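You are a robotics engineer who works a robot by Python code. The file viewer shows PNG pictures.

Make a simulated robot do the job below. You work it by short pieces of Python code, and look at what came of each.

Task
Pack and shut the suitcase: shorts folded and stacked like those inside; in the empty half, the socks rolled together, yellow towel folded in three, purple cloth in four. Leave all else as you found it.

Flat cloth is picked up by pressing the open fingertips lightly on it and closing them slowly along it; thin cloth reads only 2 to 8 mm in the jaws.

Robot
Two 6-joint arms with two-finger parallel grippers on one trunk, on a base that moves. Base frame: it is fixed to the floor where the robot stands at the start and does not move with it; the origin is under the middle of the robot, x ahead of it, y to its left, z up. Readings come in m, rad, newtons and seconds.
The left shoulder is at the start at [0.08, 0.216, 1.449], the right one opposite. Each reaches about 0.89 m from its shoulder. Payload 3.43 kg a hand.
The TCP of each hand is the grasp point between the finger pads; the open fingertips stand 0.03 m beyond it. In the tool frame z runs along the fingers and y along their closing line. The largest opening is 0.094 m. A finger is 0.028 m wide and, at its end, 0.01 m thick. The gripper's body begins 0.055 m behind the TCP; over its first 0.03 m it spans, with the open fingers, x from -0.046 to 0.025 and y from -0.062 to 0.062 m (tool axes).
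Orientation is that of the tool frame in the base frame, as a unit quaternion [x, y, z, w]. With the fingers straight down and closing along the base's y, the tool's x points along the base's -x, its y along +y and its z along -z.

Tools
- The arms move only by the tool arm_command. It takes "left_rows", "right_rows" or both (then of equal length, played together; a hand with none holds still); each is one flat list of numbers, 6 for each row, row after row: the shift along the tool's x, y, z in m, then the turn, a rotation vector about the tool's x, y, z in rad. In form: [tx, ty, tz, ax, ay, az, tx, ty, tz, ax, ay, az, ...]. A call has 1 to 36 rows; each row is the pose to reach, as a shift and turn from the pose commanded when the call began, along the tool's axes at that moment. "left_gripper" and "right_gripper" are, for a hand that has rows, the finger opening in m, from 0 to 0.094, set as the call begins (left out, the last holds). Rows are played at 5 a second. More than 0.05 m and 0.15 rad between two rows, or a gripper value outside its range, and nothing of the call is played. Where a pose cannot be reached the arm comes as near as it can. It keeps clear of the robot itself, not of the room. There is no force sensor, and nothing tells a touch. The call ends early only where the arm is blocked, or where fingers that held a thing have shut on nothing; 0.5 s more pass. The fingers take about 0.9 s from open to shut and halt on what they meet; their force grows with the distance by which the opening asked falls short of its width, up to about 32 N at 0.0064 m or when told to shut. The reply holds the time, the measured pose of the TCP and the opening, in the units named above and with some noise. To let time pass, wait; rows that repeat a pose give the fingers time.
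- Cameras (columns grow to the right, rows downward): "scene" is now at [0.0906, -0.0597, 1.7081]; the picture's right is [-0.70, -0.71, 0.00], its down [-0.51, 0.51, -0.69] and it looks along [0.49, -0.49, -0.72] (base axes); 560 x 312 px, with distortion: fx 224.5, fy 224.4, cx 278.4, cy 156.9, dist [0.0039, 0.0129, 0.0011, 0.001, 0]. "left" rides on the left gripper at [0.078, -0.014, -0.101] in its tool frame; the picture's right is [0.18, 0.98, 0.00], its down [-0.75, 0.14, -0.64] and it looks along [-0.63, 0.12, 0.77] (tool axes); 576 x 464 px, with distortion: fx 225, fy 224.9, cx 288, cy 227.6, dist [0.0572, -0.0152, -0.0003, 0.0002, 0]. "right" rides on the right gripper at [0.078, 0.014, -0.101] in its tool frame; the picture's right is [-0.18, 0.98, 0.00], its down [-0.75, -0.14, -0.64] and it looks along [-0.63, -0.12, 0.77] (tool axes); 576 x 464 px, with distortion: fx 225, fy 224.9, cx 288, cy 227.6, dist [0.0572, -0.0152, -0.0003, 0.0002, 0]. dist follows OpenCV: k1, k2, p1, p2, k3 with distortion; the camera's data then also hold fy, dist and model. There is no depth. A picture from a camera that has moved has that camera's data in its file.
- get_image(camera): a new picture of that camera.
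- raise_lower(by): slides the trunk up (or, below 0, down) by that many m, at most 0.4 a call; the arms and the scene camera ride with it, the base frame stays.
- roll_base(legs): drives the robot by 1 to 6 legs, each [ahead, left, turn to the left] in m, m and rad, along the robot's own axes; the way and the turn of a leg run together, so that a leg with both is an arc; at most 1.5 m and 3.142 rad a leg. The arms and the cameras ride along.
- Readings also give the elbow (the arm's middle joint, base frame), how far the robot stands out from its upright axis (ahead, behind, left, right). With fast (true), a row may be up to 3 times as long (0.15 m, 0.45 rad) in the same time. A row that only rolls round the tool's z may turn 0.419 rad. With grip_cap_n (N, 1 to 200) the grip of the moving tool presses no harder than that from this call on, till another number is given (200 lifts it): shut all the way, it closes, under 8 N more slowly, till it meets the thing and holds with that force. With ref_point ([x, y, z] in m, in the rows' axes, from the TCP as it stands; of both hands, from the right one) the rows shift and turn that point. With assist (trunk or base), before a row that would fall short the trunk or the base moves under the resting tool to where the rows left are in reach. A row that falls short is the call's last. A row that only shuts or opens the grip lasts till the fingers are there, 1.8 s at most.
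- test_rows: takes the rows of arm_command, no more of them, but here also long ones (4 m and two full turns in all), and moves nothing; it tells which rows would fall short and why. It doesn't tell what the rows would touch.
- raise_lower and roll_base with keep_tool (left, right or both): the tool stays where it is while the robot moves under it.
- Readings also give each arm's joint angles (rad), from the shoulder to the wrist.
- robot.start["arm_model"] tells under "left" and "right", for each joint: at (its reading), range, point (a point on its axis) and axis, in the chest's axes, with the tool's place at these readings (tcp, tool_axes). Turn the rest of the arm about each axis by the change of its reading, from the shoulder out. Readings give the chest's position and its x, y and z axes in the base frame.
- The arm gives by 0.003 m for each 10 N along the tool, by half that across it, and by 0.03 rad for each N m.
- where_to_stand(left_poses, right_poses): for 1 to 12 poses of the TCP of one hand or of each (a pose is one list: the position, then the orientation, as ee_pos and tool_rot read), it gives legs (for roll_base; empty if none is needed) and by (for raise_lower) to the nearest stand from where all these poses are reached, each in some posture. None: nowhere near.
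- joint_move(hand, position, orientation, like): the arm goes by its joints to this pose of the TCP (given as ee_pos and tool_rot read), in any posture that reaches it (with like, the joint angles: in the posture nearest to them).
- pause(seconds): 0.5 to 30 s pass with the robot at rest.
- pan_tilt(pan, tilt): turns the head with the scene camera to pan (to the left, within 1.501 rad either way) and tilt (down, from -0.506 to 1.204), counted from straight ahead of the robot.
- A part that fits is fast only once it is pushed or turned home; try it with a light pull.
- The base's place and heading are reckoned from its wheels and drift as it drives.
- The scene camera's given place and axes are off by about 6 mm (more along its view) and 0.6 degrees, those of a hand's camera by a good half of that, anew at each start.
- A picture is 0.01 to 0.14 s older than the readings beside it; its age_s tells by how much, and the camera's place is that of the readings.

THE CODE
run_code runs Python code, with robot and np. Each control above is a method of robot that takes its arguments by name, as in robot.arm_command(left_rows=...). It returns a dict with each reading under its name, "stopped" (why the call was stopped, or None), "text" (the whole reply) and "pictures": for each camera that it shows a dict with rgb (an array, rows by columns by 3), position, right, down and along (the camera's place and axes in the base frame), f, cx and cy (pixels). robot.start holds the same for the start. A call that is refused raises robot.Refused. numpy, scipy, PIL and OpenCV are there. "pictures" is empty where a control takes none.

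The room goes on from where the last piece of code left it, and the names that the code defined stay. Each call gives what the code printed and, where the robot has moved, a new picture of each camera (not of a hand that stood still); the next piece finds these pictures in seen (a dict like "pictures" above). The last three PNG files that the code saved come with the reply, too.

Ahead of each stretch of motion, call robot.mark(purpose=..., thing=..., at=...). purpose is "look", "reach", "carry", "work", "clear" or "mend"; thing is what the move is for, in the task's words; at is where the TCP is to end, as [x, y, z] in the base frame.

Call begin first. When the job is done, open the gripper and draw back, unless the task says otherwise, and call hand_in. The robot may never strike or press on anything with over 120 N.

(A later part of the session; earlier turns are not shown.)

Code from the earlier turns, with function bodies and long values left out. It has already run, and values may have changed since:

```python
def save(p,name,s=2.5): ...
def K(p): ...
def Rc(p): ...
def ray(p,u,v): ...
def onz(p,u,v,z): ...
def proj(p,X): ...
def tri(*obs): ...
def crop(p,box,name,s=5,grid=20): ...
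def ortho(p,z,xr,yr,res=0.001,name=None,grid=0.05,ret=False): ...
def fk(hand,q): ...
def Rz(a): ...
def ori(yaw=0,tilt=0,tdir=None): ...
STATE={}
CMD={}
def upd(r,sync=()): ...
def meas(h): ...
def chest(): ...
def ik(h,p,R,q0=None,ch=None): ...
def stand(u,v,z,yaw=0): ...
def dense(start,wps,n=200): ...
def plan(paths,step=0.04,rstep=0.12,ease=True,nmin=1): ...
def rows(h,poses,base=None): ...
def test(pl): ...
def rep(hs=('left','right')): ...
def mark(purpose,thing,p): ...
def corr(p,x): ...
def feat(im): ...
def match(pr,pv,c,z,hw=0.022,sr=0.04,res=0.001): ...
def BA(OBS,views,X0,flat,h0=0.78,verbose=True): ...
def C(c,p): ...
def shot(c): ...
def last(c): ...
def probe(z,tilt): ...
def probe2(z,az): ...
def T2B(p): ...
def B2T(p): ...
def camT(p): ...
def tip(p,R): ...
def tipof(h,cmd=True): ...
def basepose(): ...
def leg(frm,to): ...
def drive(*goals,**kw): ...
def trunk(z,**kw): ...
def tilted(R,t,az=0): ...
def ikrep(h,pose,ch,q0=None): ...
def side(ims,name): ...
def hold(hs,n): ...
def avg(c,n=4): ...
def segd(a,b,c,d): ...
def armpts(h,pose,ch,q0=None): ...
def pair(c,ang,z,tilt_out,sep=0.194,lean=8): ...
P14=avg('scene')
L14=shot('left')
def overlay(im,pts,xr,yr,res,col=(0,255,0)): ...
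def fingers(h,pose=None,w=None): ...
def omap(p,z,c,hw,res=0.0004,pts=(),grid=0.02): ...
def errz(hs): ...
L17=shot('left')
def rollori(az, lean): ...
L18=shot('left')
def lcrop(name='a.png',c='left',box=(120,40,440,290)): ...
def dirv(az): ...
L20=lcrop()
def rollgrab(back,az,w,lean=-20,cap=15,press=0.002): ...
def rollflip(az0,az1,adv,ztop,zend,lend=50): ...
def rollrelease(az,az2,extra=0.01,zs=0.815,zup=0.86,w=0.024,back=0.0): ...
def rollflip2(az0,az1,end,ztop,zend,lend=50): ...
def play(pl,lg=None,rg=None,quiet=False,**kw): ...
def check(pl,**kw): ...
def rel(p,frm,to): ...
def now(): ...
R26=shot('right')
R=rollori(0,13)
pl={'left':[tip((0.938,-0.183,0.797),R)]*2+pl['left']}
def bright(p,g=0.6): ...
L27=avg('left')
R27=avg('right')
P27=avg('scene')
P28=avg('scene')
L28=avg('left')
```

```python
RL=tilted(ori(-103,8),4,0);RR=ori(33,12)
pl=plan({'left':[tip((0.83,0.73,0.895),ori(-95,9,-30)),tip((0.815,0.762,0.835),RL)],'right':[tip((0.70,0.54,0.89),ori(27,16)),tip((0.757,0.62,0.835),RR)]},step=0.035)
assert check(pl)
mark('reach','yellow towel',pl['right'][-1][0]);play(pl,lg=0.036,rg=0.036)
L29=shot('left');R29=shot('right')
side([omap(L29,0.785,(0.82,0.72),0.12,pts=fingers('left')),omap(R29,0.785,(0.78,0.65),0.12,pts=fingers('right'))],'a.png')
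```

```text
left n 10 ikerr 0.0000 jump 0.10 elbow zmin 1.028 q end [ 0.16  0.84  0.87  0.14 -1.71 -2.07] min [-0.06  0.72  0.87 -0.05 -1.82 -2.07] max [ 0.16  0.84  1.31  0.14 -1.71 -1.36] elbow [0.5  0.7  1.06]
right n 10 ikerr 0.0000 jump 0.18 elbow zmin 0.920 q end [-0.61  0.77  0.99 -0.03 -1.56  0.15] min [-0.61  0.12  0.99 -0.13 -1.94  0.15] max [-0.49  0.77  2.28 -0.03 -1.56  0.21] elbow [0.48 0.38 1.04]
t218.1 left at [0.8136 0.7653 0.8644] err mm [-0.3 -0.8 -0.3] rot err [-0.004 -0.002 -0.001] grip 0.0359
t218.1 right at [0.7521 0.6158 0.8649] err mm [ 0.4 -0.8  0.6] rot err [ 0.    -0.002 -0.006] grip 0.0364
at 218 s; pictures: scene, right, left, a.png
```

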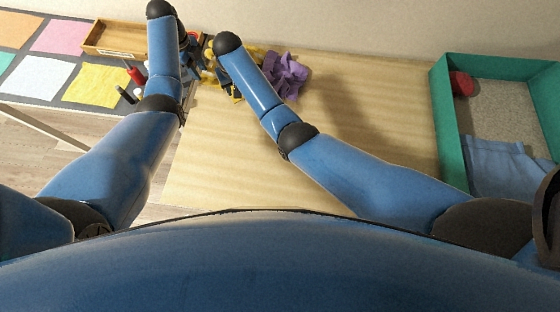

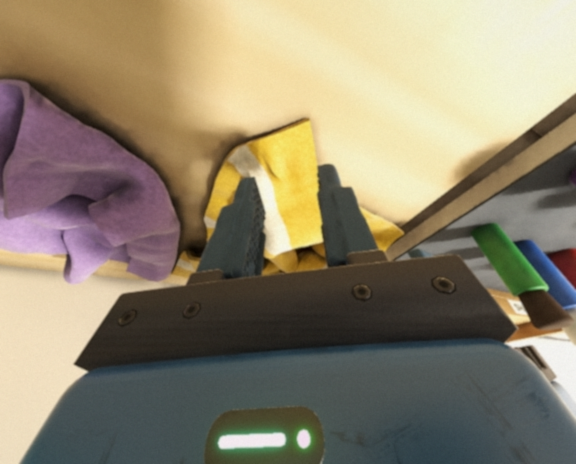

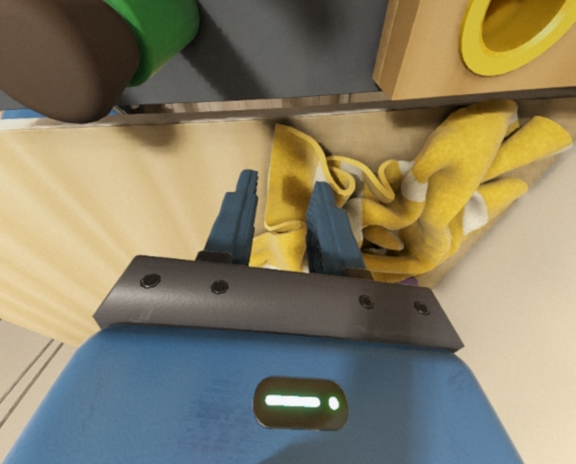

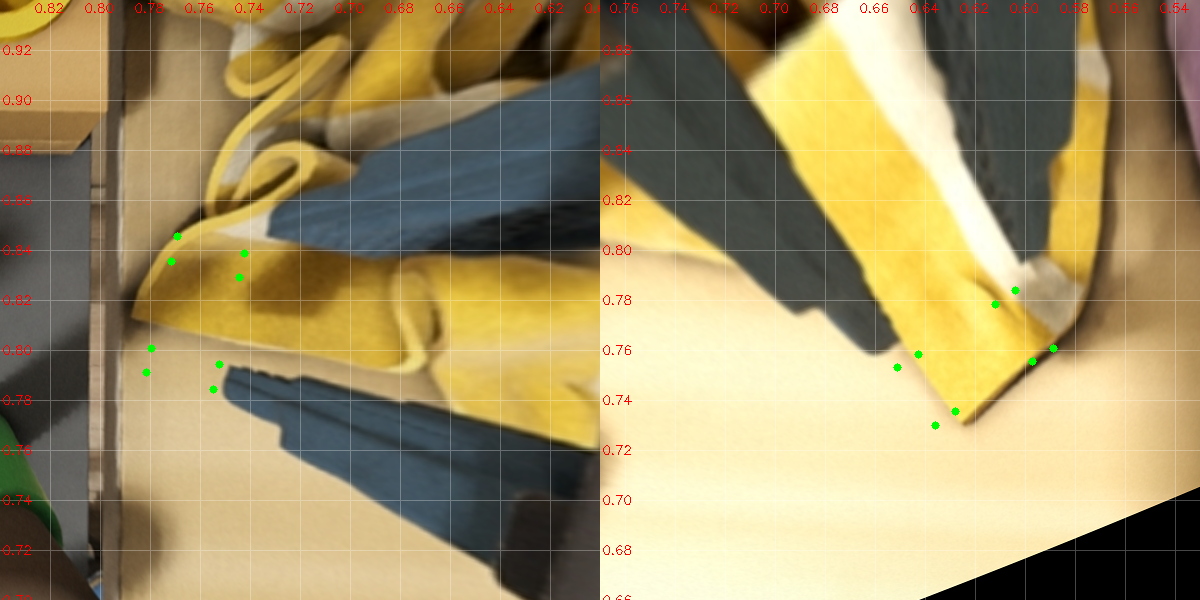

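```python
crop(R29,(440,200,576,360),'a.png',7);crop(P28,(110,50,200,125),'b.png',11)
R28=None
print(L29['position'],R29['position'])
print(tri((L29,80,80),(R29,563,324),(P28,132,59)))
print('green base',tri((L29,165,15),(R29,487,231)))
```

```text
[0.8159 0.8597 0.9566] [0.6634 0.5749 0.9476]
(array([0.7695, 0.8895, 0.9168]), [array([1732342.5, 1597073.8]), array([27.9, 27.6]), array([19.6,  2.8])])
green base (array([0.7648, 0.8488, 0.8058]), [array([-3.9, -1.9]), array([-2. ,  0.3])])
at 218 s; pictures: a.png, b.png
```

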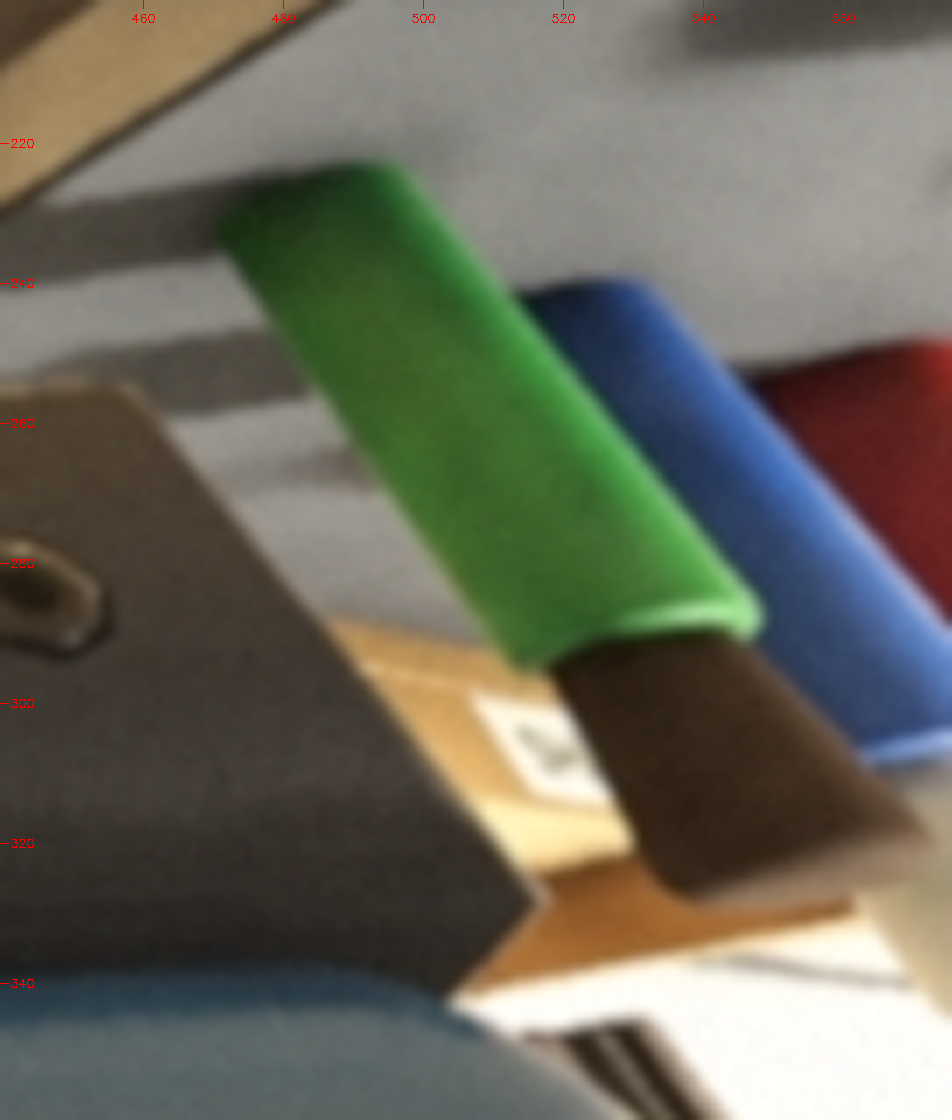

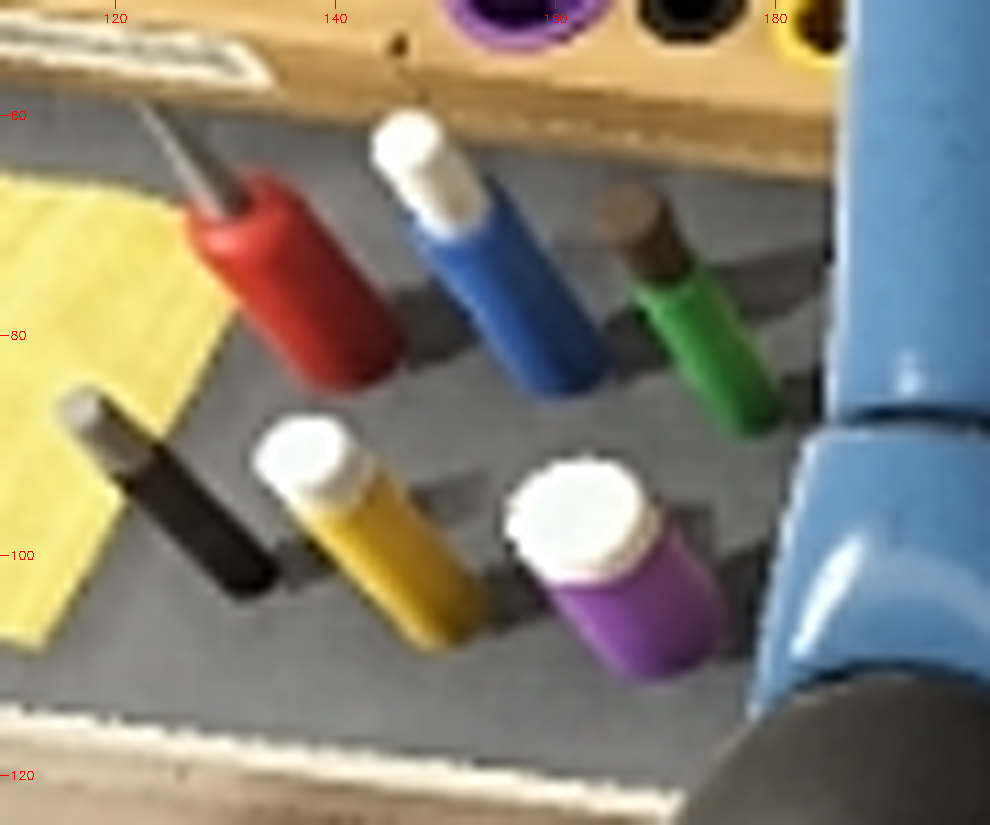

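```python
print('brush top',tri((R29,555,324),(P28,166.3,69.5)),tri((R29,555,324),(P28,166.3,69.5),(L29,55,55)))
print('brush base',tri((R29,485,229),(P28,177.5,86.5)))
crop(P14,(200,70,260,125),'a.png',14)
print('purple top',tri((P28,161.5,96.5),(P14,237.5,99)),tri((P28,161.5,96.5),(L14,560,186)))
print(L29['position'],L18['position'],L20['position'])
P29=avg('scene');crop(P29,(110,10,260,125),'b.png',8)
```

```text
brush top (array([0.7609, 0.8441, 0.8997]), [array([ 1.3, -1.4]), array([ 0.1, -0.4])]) (array([0.7663, 0.8498, 0.8949]), [array([-7.2, -5.1]), array([-0.4, -0.8]), array([-23.2,   1.6])])
brush base (array([0.7629, 0.8454, 0.8059]), [array([-0.3,  0.7]), array([0. , 0.2])])
purple top (array([0.6827, 0.8671, 0.8387]), [array([-0.4,  1.7]), array([ 0.6, -1.2])]) (array([0.6885, 0.8692, 0.844 ]), [array([-1.2, -0.6]), array([-4.6, -0.1])])
[0.8159 0.8597 0.9566] [0.685  0.7654 0.9698] [0.6423 0.7434 0.98  ]
at 218 s; pictures: a.png, b.png
```

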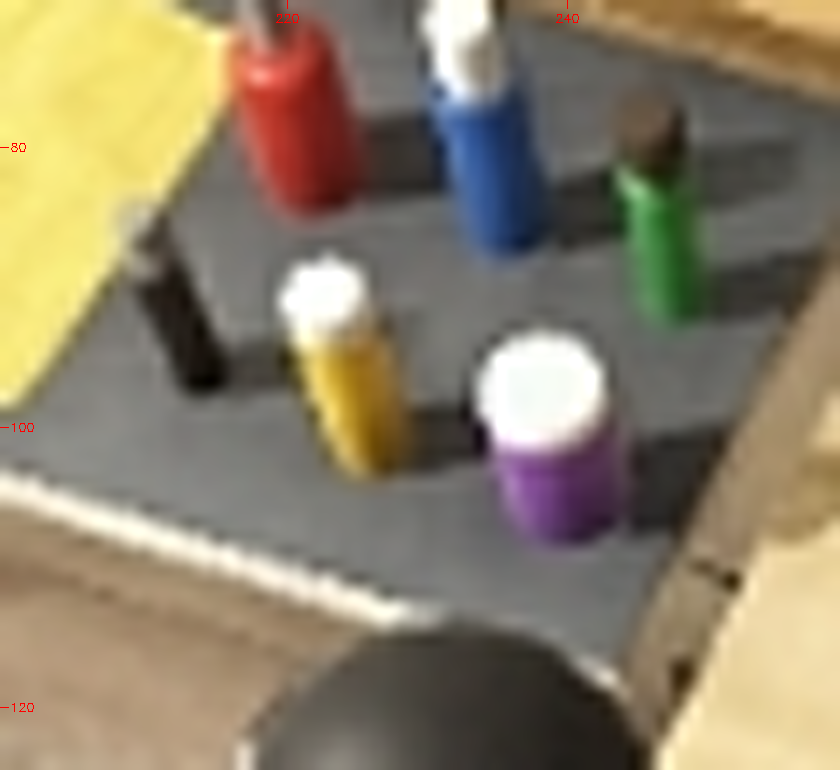

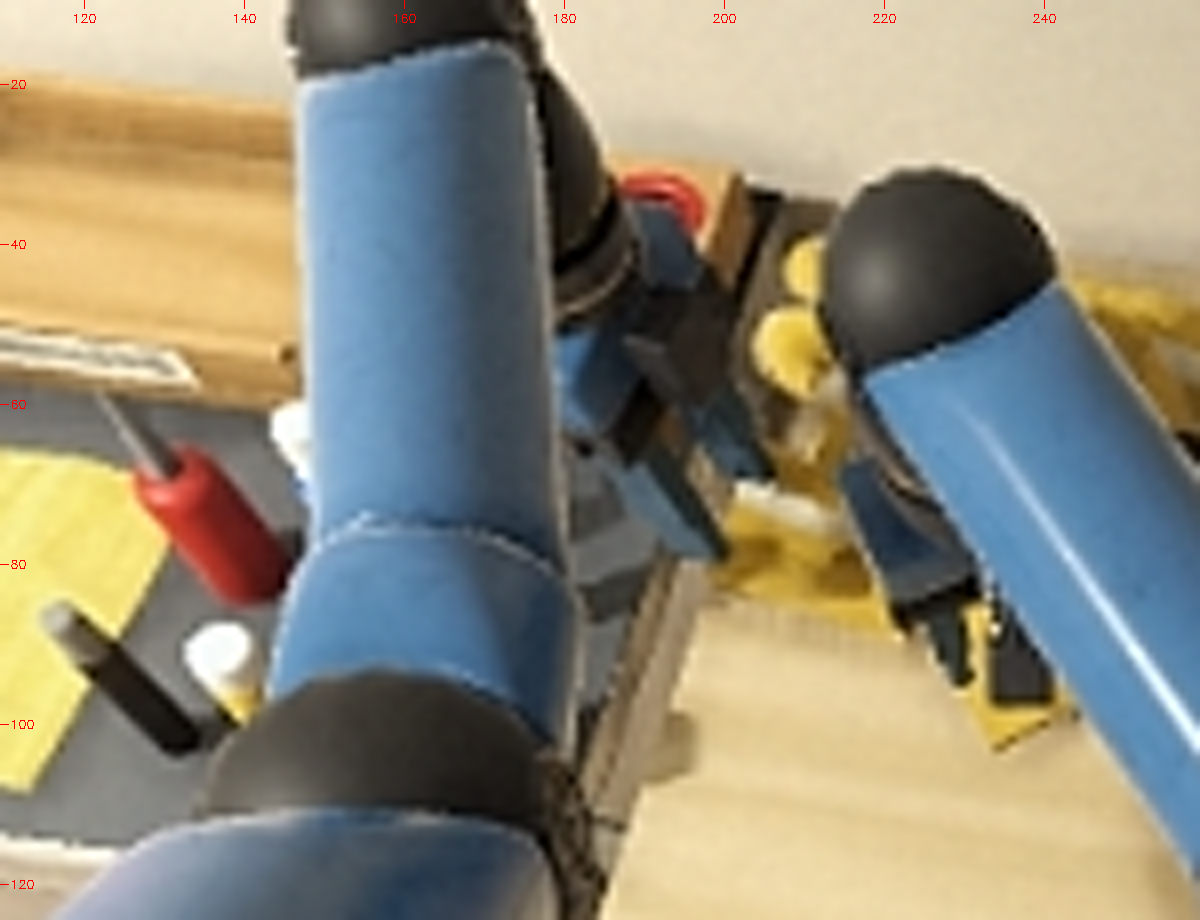

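```python
RL=tilted(ori(-111,2),4,-15);RR=ori(34,12)
pl=plan({'left':[tip((0.821,0.761,0.815),RL),tip((0.821,0.761,0.7815),RL)],'right':[tip((0.759,0.625,0.815),RR),tip((0.759,0.625,0.7835),RR)]},step=0.016,rstep=0.08)
cam=pl['left'][-1][0]+RL@np.array([0.078,-0.014,-0.101]);print(cam,np.linalg.norm(cam[:2]-[0.762,0.845]))
assert check(pl)
mark('reach','yellow towel',pl['right'][-1][0]);play(pl)
if min(errz(('left','right')))>0.0006:
    play(hold(('left','right'),1),lg=0.0,rg=0.0,grip_cap_n=28)
```

```text
[0.8289 0.8454 0.909 ] 0.06687951034096118
left n 6 ikerr 0.0000 jump 0.05 elbow zmin 1.055 q end [ 0.12  0.83  0.72  0.06 -1.51 -2.19] min [ 0.12  0.82  0.72  0.06 -1.69 -2.19] max [ 0.15  0.84  0.87  0.12 -1.51 -2.09] elbow [0.5  0.69 1.06]
right n 6 ikerr 0.0000 jump 0.05 elbow zmin 1.043 q end [-0.61  0.8   0.78 -0.03 -1.37  0.14] min [-0.61  0.78  0.78 -0.03 -1.54  0.14] max [-0.61  0.8   0.97 -0.03 -1.37  0.15] elbow [0.48 0.38 1.05]
t219.8 left at [0.82   0.762  0.8151] err mm [ 0.7 -0.6  3.7] rot err [-0.001 -0.003  0.003] grip 0.036
t219.8 right at [0.754  0.6209 0.8149] err mm [ 0.2 -0.6  2.1] rot err [-0.001 -0.005 -0.008] grip 0.0364
t221.6 left at [0.8197 0.7616 0.8144] err mm [ 0.3 -0.9  3. ] rot err [-0.001 -0.008  0.002] grip 0.0027
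t221.6 right at [0.7543 0.6205 0.8152] err mm [ 0.5 -1.   2.4] rot err [ 0.002 -0.002 -0.   ] grip 0.0041
at 222 s; pictures: scene, right, left
```

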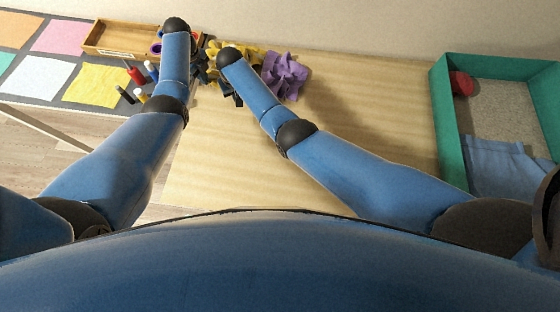

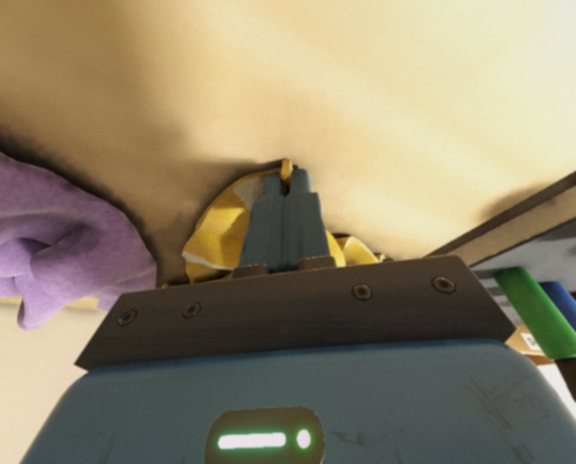

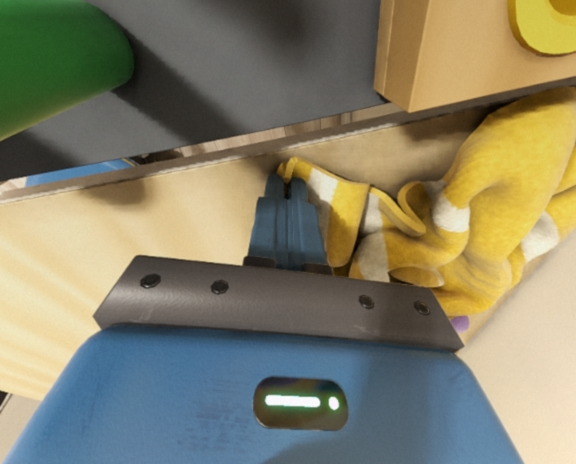

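```python
def two(c,z,sep,t,ang=0):
    """hands side by side across azimuth ang, cameras outside, leaning outward by t"""
    n=dirv(ang+90);c=np.array([c[0],c[1],z])
    return tip(c+n*sep/2,tilted(ori(ang-90),t,ang)),tip(c-n*sep/2,tilted(ori(ang+90),t,ang))
def both(W,**kw): return plan({'left':[w[0] for w in W],'right':[w[1] for w in W]},**kw)
mark('carry','yellow towel',CMD['right'][0]+[0,0,0.225])
trunk(1.50);print(STATE['left_grip_width'],STATE['right_grip_width'])
pl=plan({'left':[tip((0.79,0.745,1.12),tilted(ori(-100),15,0)),two((0.72,0.59),1.30,0.23,48)[0]],'right':[tip((0.75,0.56,1.12),tilted(ori(58),22,12)),two((0.72,0.59),1.30,0.23,48)[1]]},step=0.03,rstep=0.11)
assert check(pl)
mark('carry','yellow towel',pl['right'][-1][0]);play(pl)
P30=avg('scene');crop(P30,(100,0,360,200),'a.png',5)
```

```text
chest z 1.5001 stopped None
0.0027 0.0041
left n 13 ikerr 0.0000 jump 0.20 elbow zmin 1.181 q end [ 0.12  0.4   2.32  0.19 -1.9  -1.68] min [ 0.11  0.4   0.86  0.06 -1.9  -2.16] max [ 0.13  0.78  2.32  0.19 -1.57 -1.68] elbow [0.39 0.66 1.18]
right n 13 ikerr 0.0000 jump 0.18 elbow zmin 1.199 q end [-0.67  0.49  2.14 -0.6  -1.91 -1.19] min [-0.67  0.49  0.91 -0.6  -1.91 -1.19] max [-0.6   0.75  2.14 -0.05 -1.44  0.09] elbow [0.41 0.34 1.2 ]
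t228.2 left at [0.6977 0.7054 1.321 ] err mm [-0.   0.4  0.9] rot err [-0.005  0.001 -0.002] grip 0.0026
t228.2 right at [0.6968 0.4752 1.3209] err mm [-0.9  0.2  0.8] rot err [ 0.001 -0.    -0.006] grip 0.0041
at 231 s; pictures: scene, right, left, a.png
```

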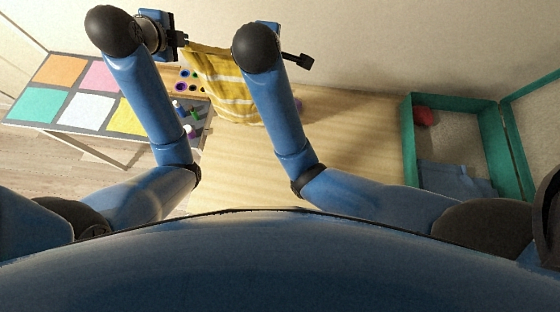

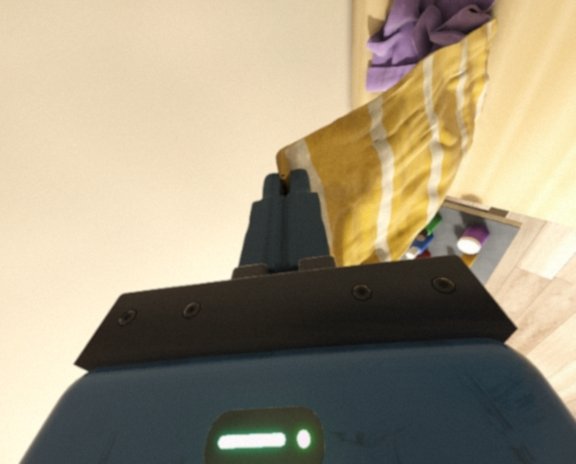

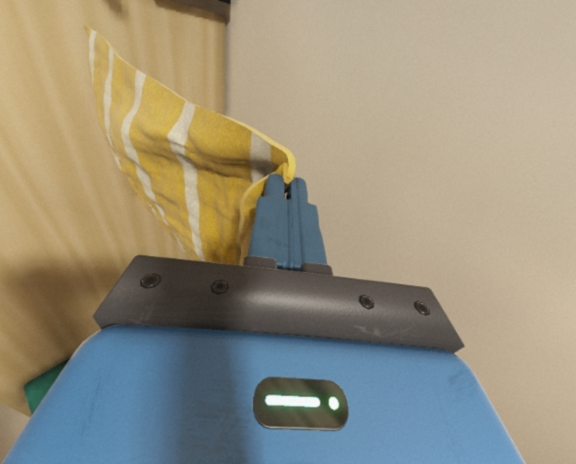

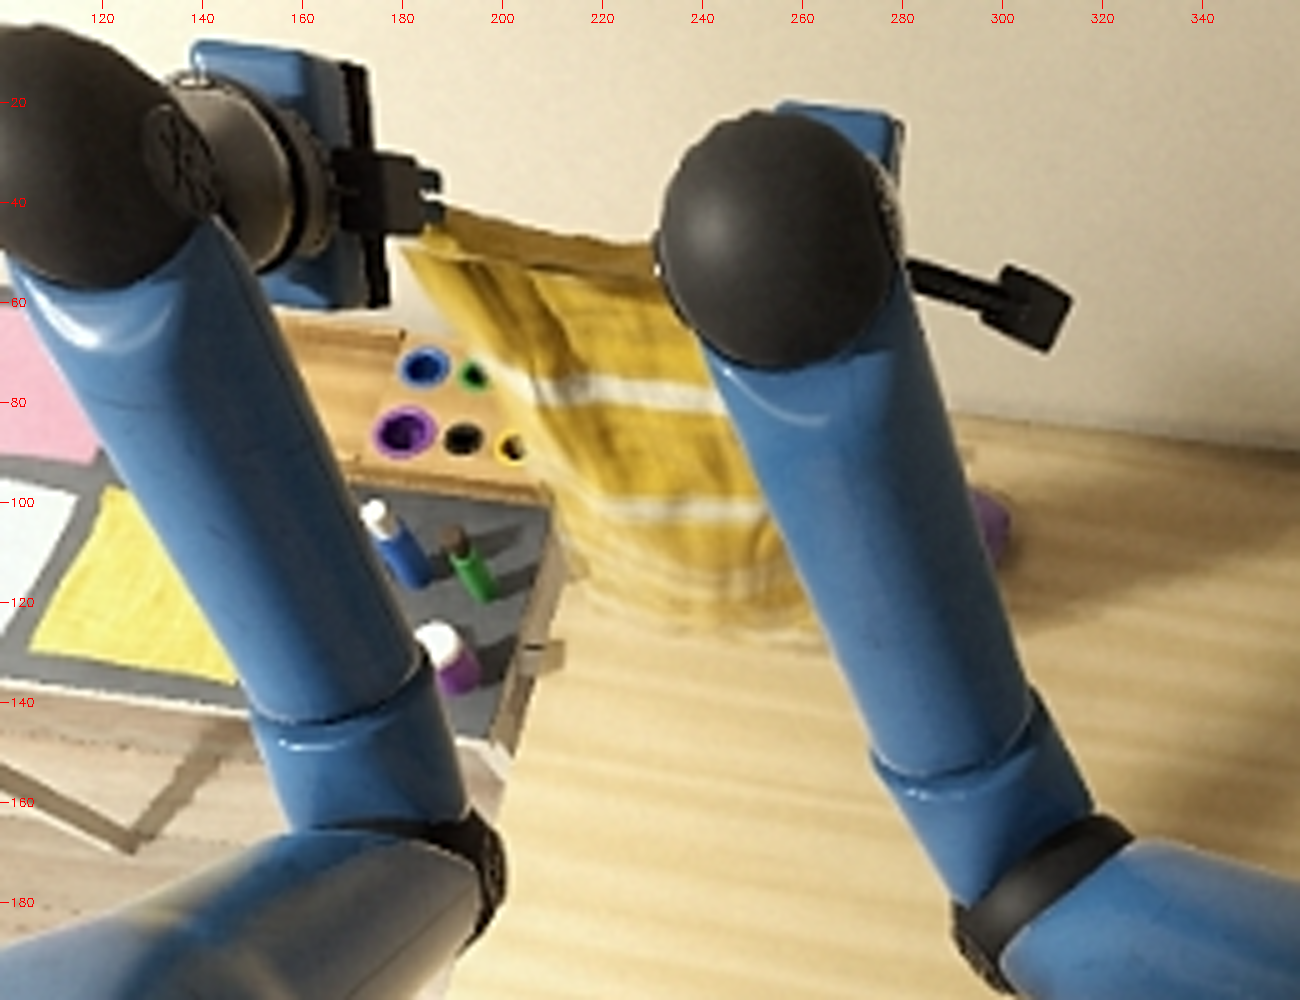

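```python
L30=shot('left');R30=shot('right');P30=shot('scene')
crop(L30,(60,0,340,280),'a.png',4);crop(R30,(250,0,530,280),'b.png',4);crop(P30,(160,20,310,150),'c.png',8)
```

```text
at 231 s; pictures: a.png, b.png, c.png
```

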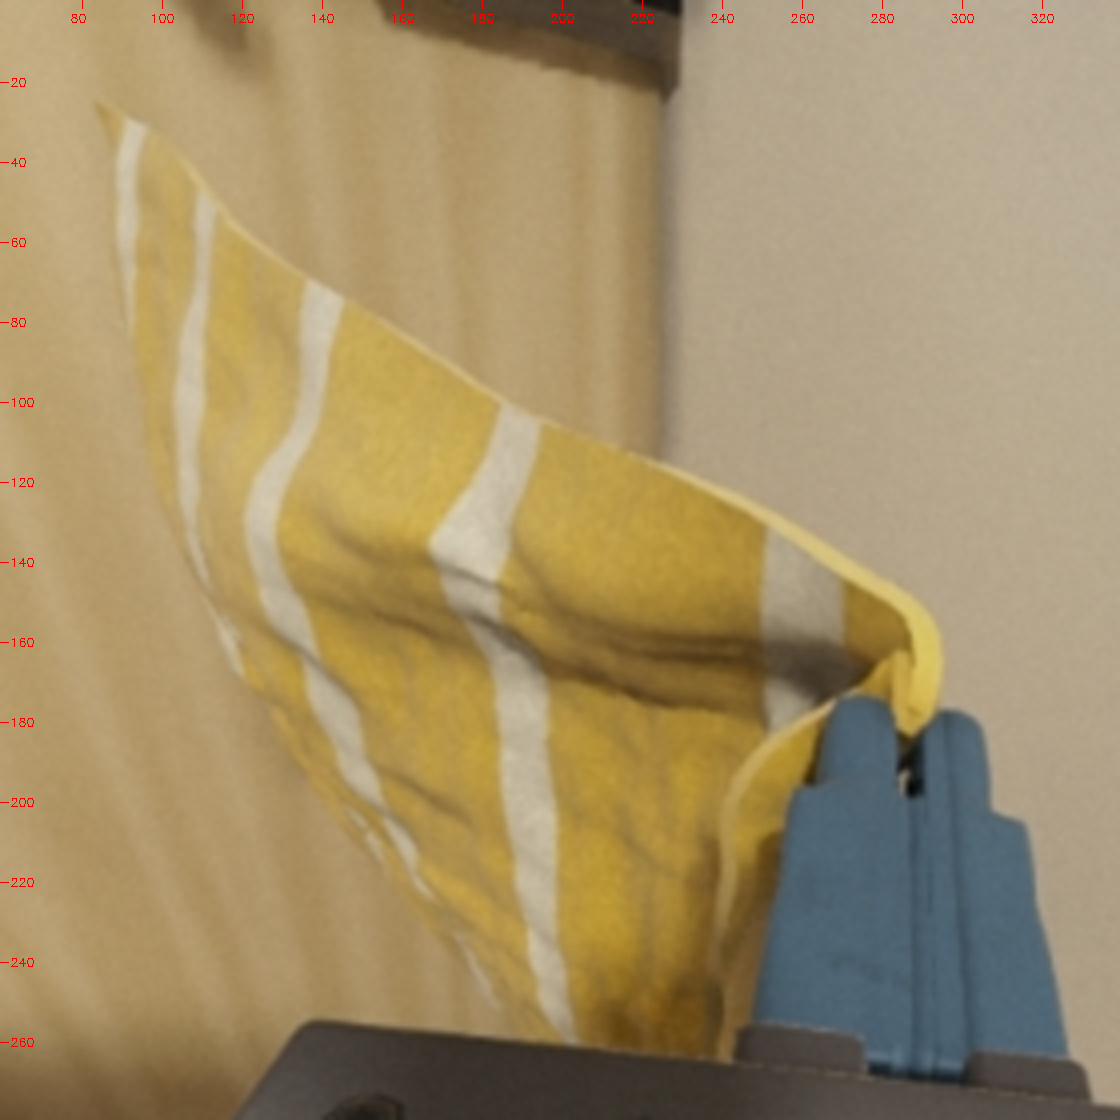

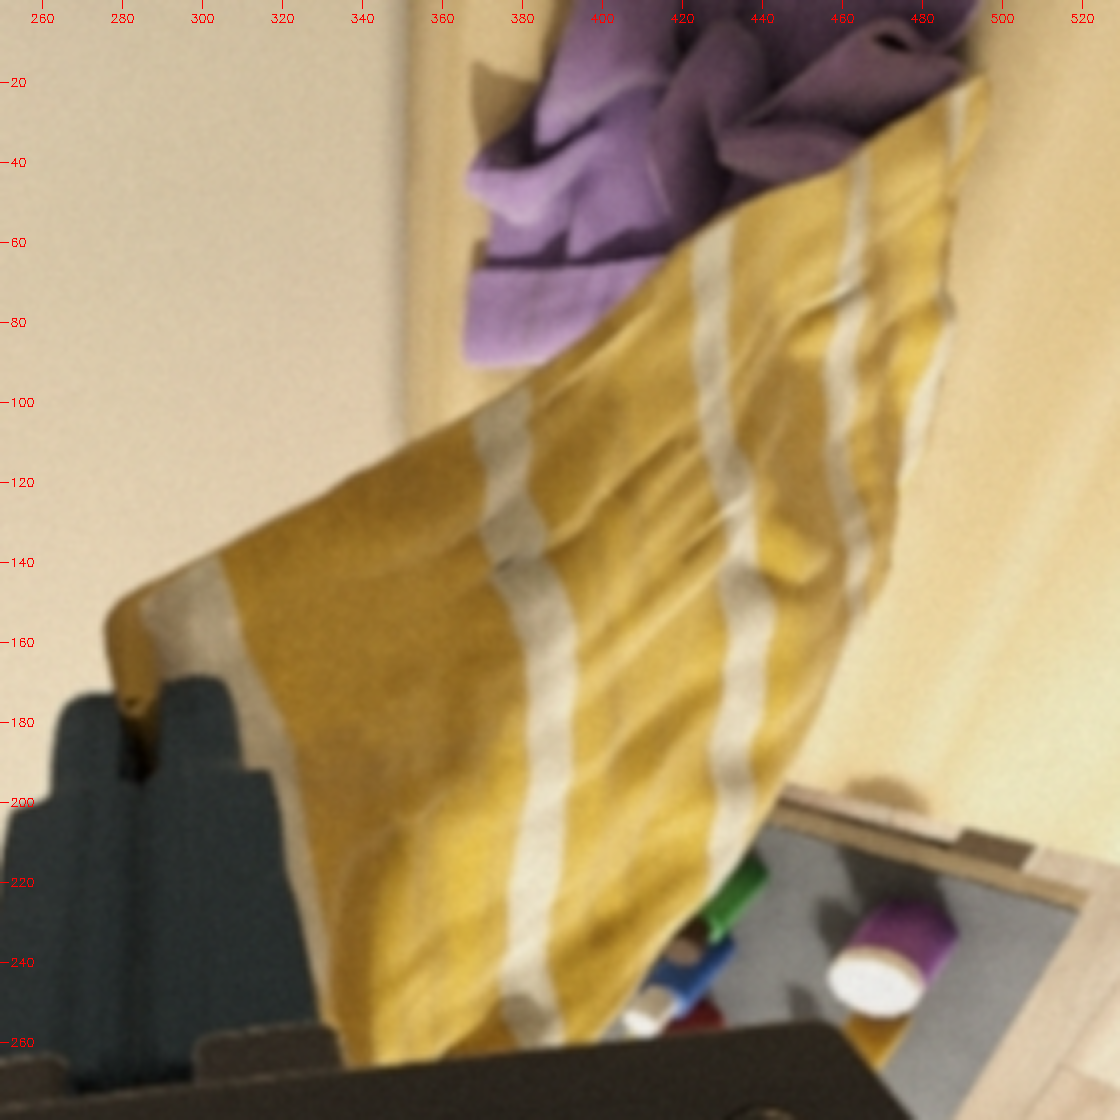

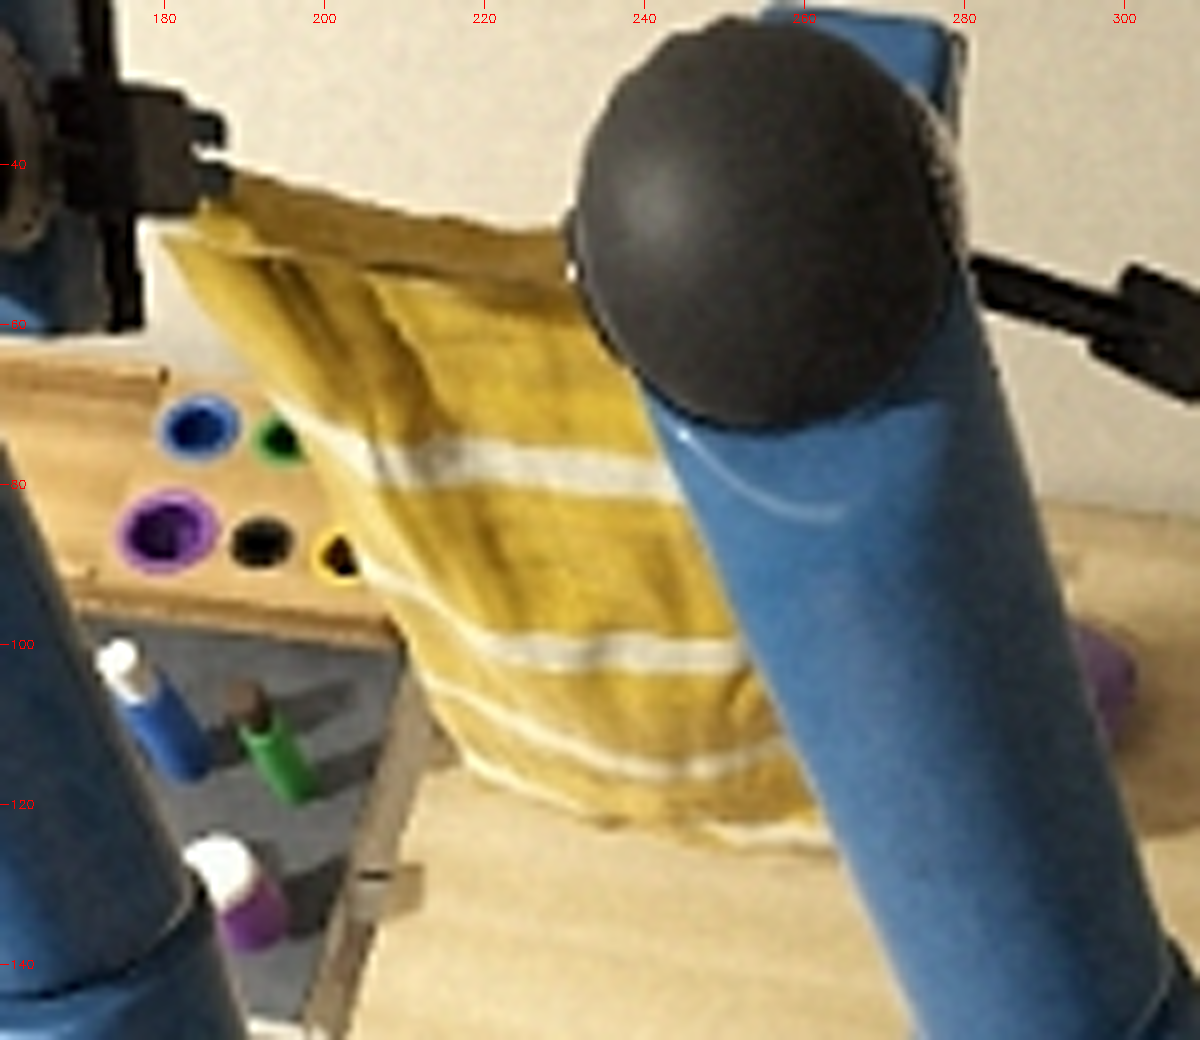

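```python
for a_,b_ in(((190,103),(196.5,69.5)),((141,72),(204.5,89.5)),((112,48),(213,104)),((93,31),(218,115))): print(tri((L30,*a_),(P30,*b_)))
def onx(p,u,v,x):
    d=ray(p,u,v);o=p['position'];return o+d*(x-o[0])/d[0]
for uv in((84,25),(93,31),(260,137)): print('L',onx(L30,*uv,0.74),onx(L30,*uv,0.76))
for uv in((495,19),(488,23),(465,37),(428,57),(374,100)): print('R',onx(R30,*uv,0.73),onx(R30,*uv,0.75))
print(L30['position'],R30['position'])
```

```text
(array([0.7386, 0.7214, 1.1621]), [array([2.5, 1.1]), array([-0.2,  0.7])])
(array([0.7391, 0.7246, 1.0647]), [array([0.5, 0.3]), array([-0.1,  0.1])])
(array([0.7547, 0.727 , 0.9525]), [array([0.7, 0.4]), array([-0.1,  0.1])])
(array([0.7667, 0.7324, 0.8518]), [array([-1. , -0.6]), array([ 0.2, -0.2])])
L [0.74   0.7434 0.9182] [0.76   0.7368 0.8462]
L [0.74   0.7414 0.9457] [0.76   0.7345 0.878 ]
L [0.74   0.724  1.2522] [0.76   0.7144 1.2322]
R [0.73   0.4358 0.9408] [0.75   0.4423 0.8666]
R [0.73   0.4365 0.9621] [0.75   0.4431 0.8916]
R [0.73   0.4391 1.0234] [0.75   0.4462 0.9632]
R [0.73   0.4404 1.1034] [0.75   0.4476 1.0567]
R [0.73   0.4516 1.1888] [0.75   0.4607 1.1567]
[0.6116 0.7859 1.3804] [0.6121 0.3976 1.3781]
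at 231 s; pictures: none, as the robot has not moved
```

```python
mark('carry','yellow towel',(0.69,0.14,1.32))
drive((0.12,0.13,0));print(tipof('left'),tipof('right'),STATE['left_grip_width'],STATE['right_grip_width'])
pl=both([two((0.825,0.13),1.315,0.25,40)],step=0.025)
assert check(pl)
play(pl)
P31=shot('scene');crop(P31,(160,20,400,200),'a.png',5)
L31=shot('left');R31=shot('right')
```

```text
base [0.121 0.133] -0.1 stopped None
[0.7099 0.3725 1.2996] [0.6803 0.1438 1.2999] 0.0026 0.0041
left n 10 ikerr 0.0000 jump 0.07 elbow zmin 1.185 q end [-0.2   0.74  1.8  -0.14 -1.84 -1.45] min [-0.2   0.43  1.8  -0.14 -1.9  -1.66] max [ 0.1   0.74  2.3   0.18 -1.84 -1.45] elbow [0.47 0.3  1.26]
right n 10 ikerr 0.0000 jump 0.07 elbow zmin 1.201 q end [-0.17  0.73  1.81 -0.12 -1.85 -1.46] min [-0.64  0.5   1.81 -0.57 -1.91 -1.46] max [-0.17  0.73  2.13 -0.12 -1.85 -1.21] elbow [ 0.47 -0.03  1.25]
t237.3 left at [0.8049 0.2521 1.3389] err mm [-0.8 -2.9  0.9] rot err [-0.001 -0.008 -0.002] grip 0.0026
t237.3 right at [0.8044 0.0025 1.3381] err mm [-1.4 -2.5  0.1] rot err [ 0.007 -0.005  0.002] grip 0.0041
at 240 s; pictures: scene, right, left, a.png
```

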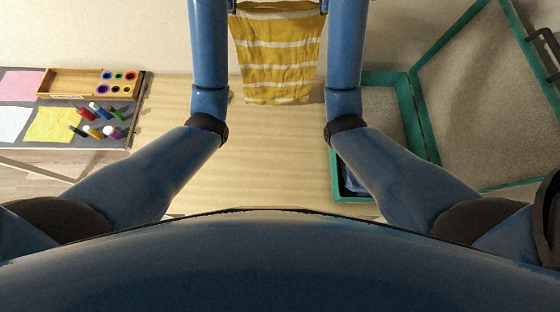

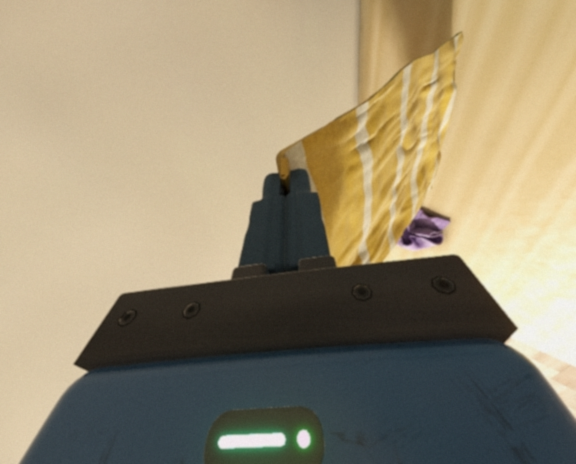

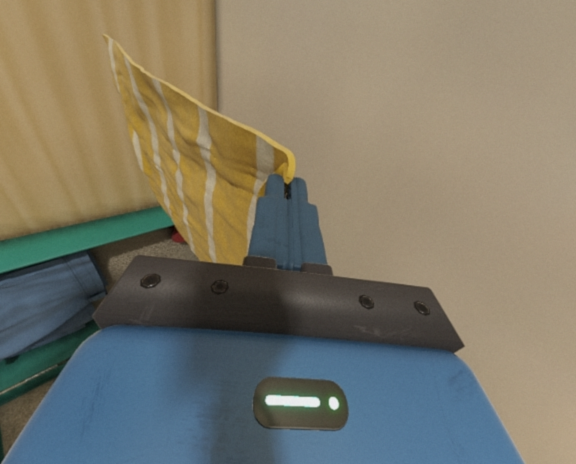

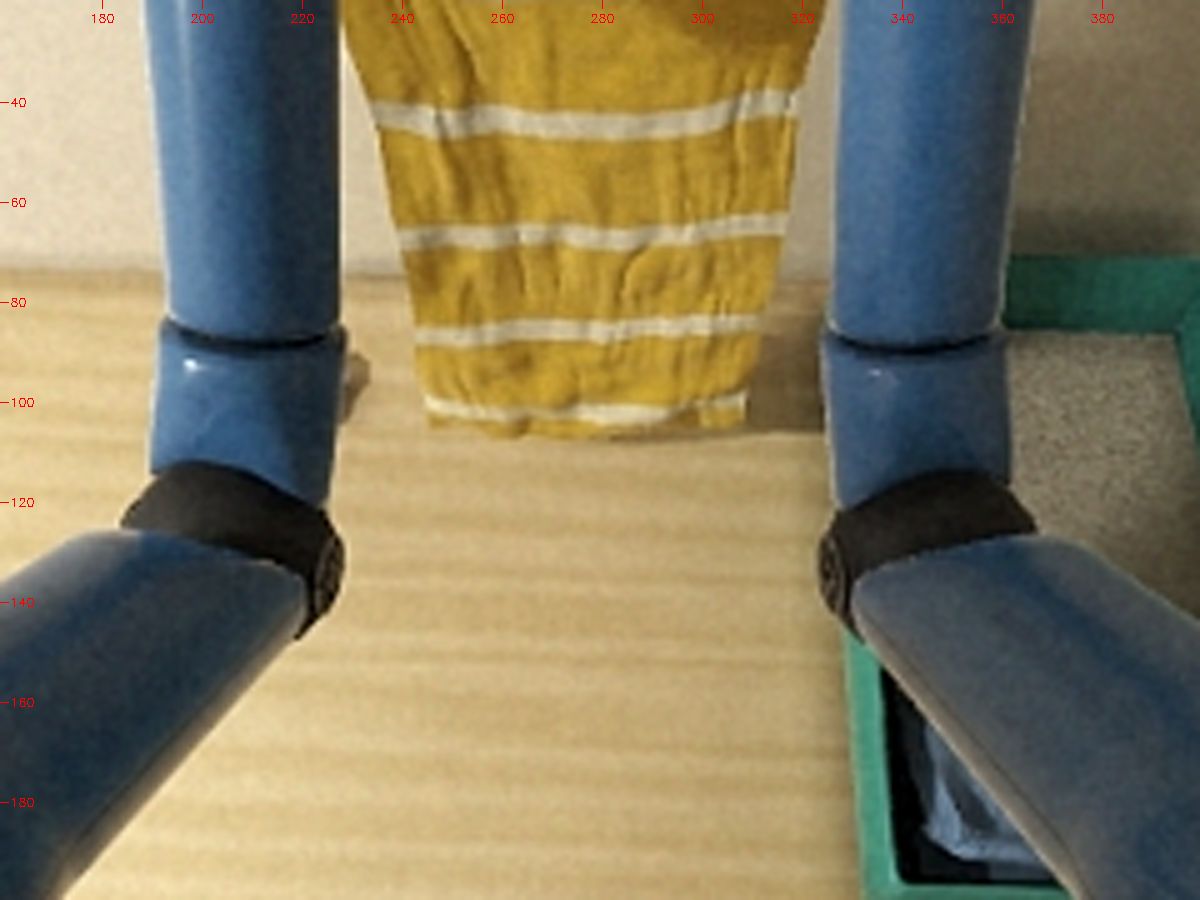

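```python
upd(STATE,('left','right'))
pl=both([two((u,0.128),z,0.25,t) for u,z,t in((0.76,1.282,42),(0.65,1.19,36),(0.53,1.055,22),(0.445,0.945,10))],step=0.03)
assert check(pl)
mark('work','yellow towel',pl['right'][-1][0]);play(pl)
P32=avg('scene');ortho(P32,0.785,(0.35,1.05),(-0.15,0.45),res=0.0007,name='a.png');
```

```text
left n 19 ikerr 0.0000 jump 0.10 elbow zmin 1.136 q end [-0.44 -0.36  2.13 -0.07 -1.62 -1.14] min [-0.44 -0.36  1.86 -0.18 -1.9  -1.45] max [-0.21  0.69  2.34 -0.07 -1.62 -1.14] elbow [0.12 0.39 1.15]
right n 19 ikerr 0.0000 jump 0.10 elbow zmin 1.136 q end [-0.4  -0.37  2.14 -0.07 -1.61 -1.18] min [-0.4  -0.37  1.88 -0.16 -1.9  -1.46] max [-0.18  0.68  2.35 -0.07 -1.61 -1.18] elbow [ 0.11 -0.12  1.15]
t246.0 left at [0.4368 0.2526 0.9767] err mm [-3.  -0.4  2.2] rot err [0.001 0.006 0.001] grip 0.0026
t246.0 right at [0.4382 0.0017 0.976 ] err mm [-1.6 -1.3  1.5] rot err [ 0.001 -0.     0.   ] grip 0.0039
at 247 s; pictures: scene, right, left, a.png
```

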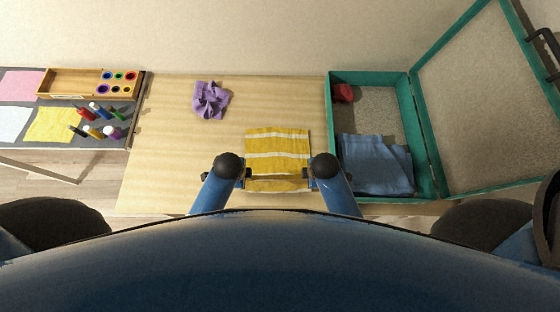

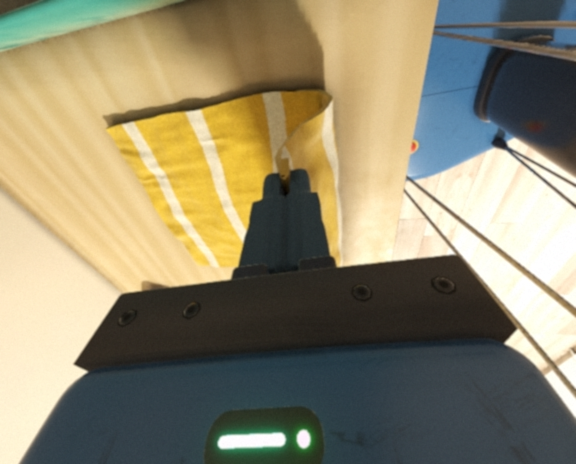

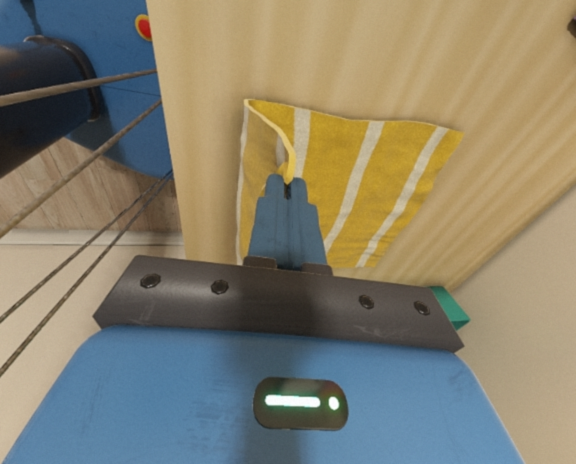

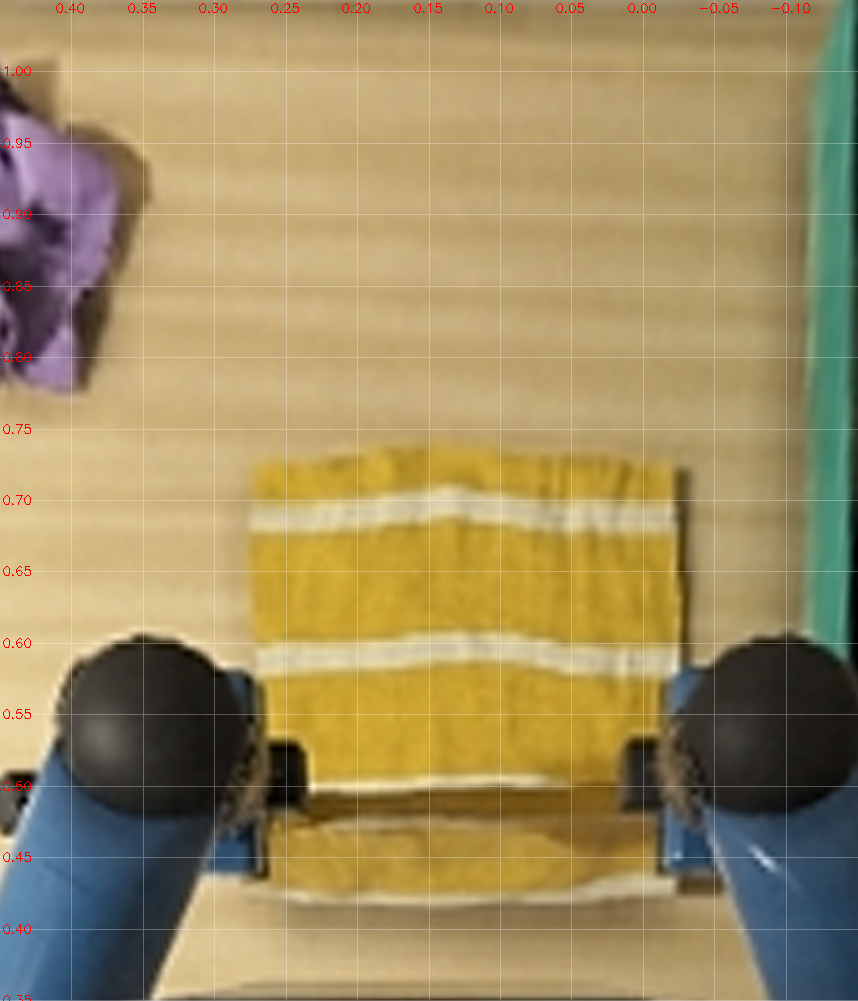

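```python
L32=last('left');R32=last('right')
a=ortho(L32,0.785,(0.36,0.80),(0.05,0.34),res=0.0005,grid=0.02);b=ortho(R32,0.785,(0.36,0.80),(-0.08,0.21),res=0.0005,grid=0.02)
side([a,b],'a.png')
crop(L32,(330,90,490,280),'b.png',5)
```

```text
at 247 s; pictures: a.png, b.png
```

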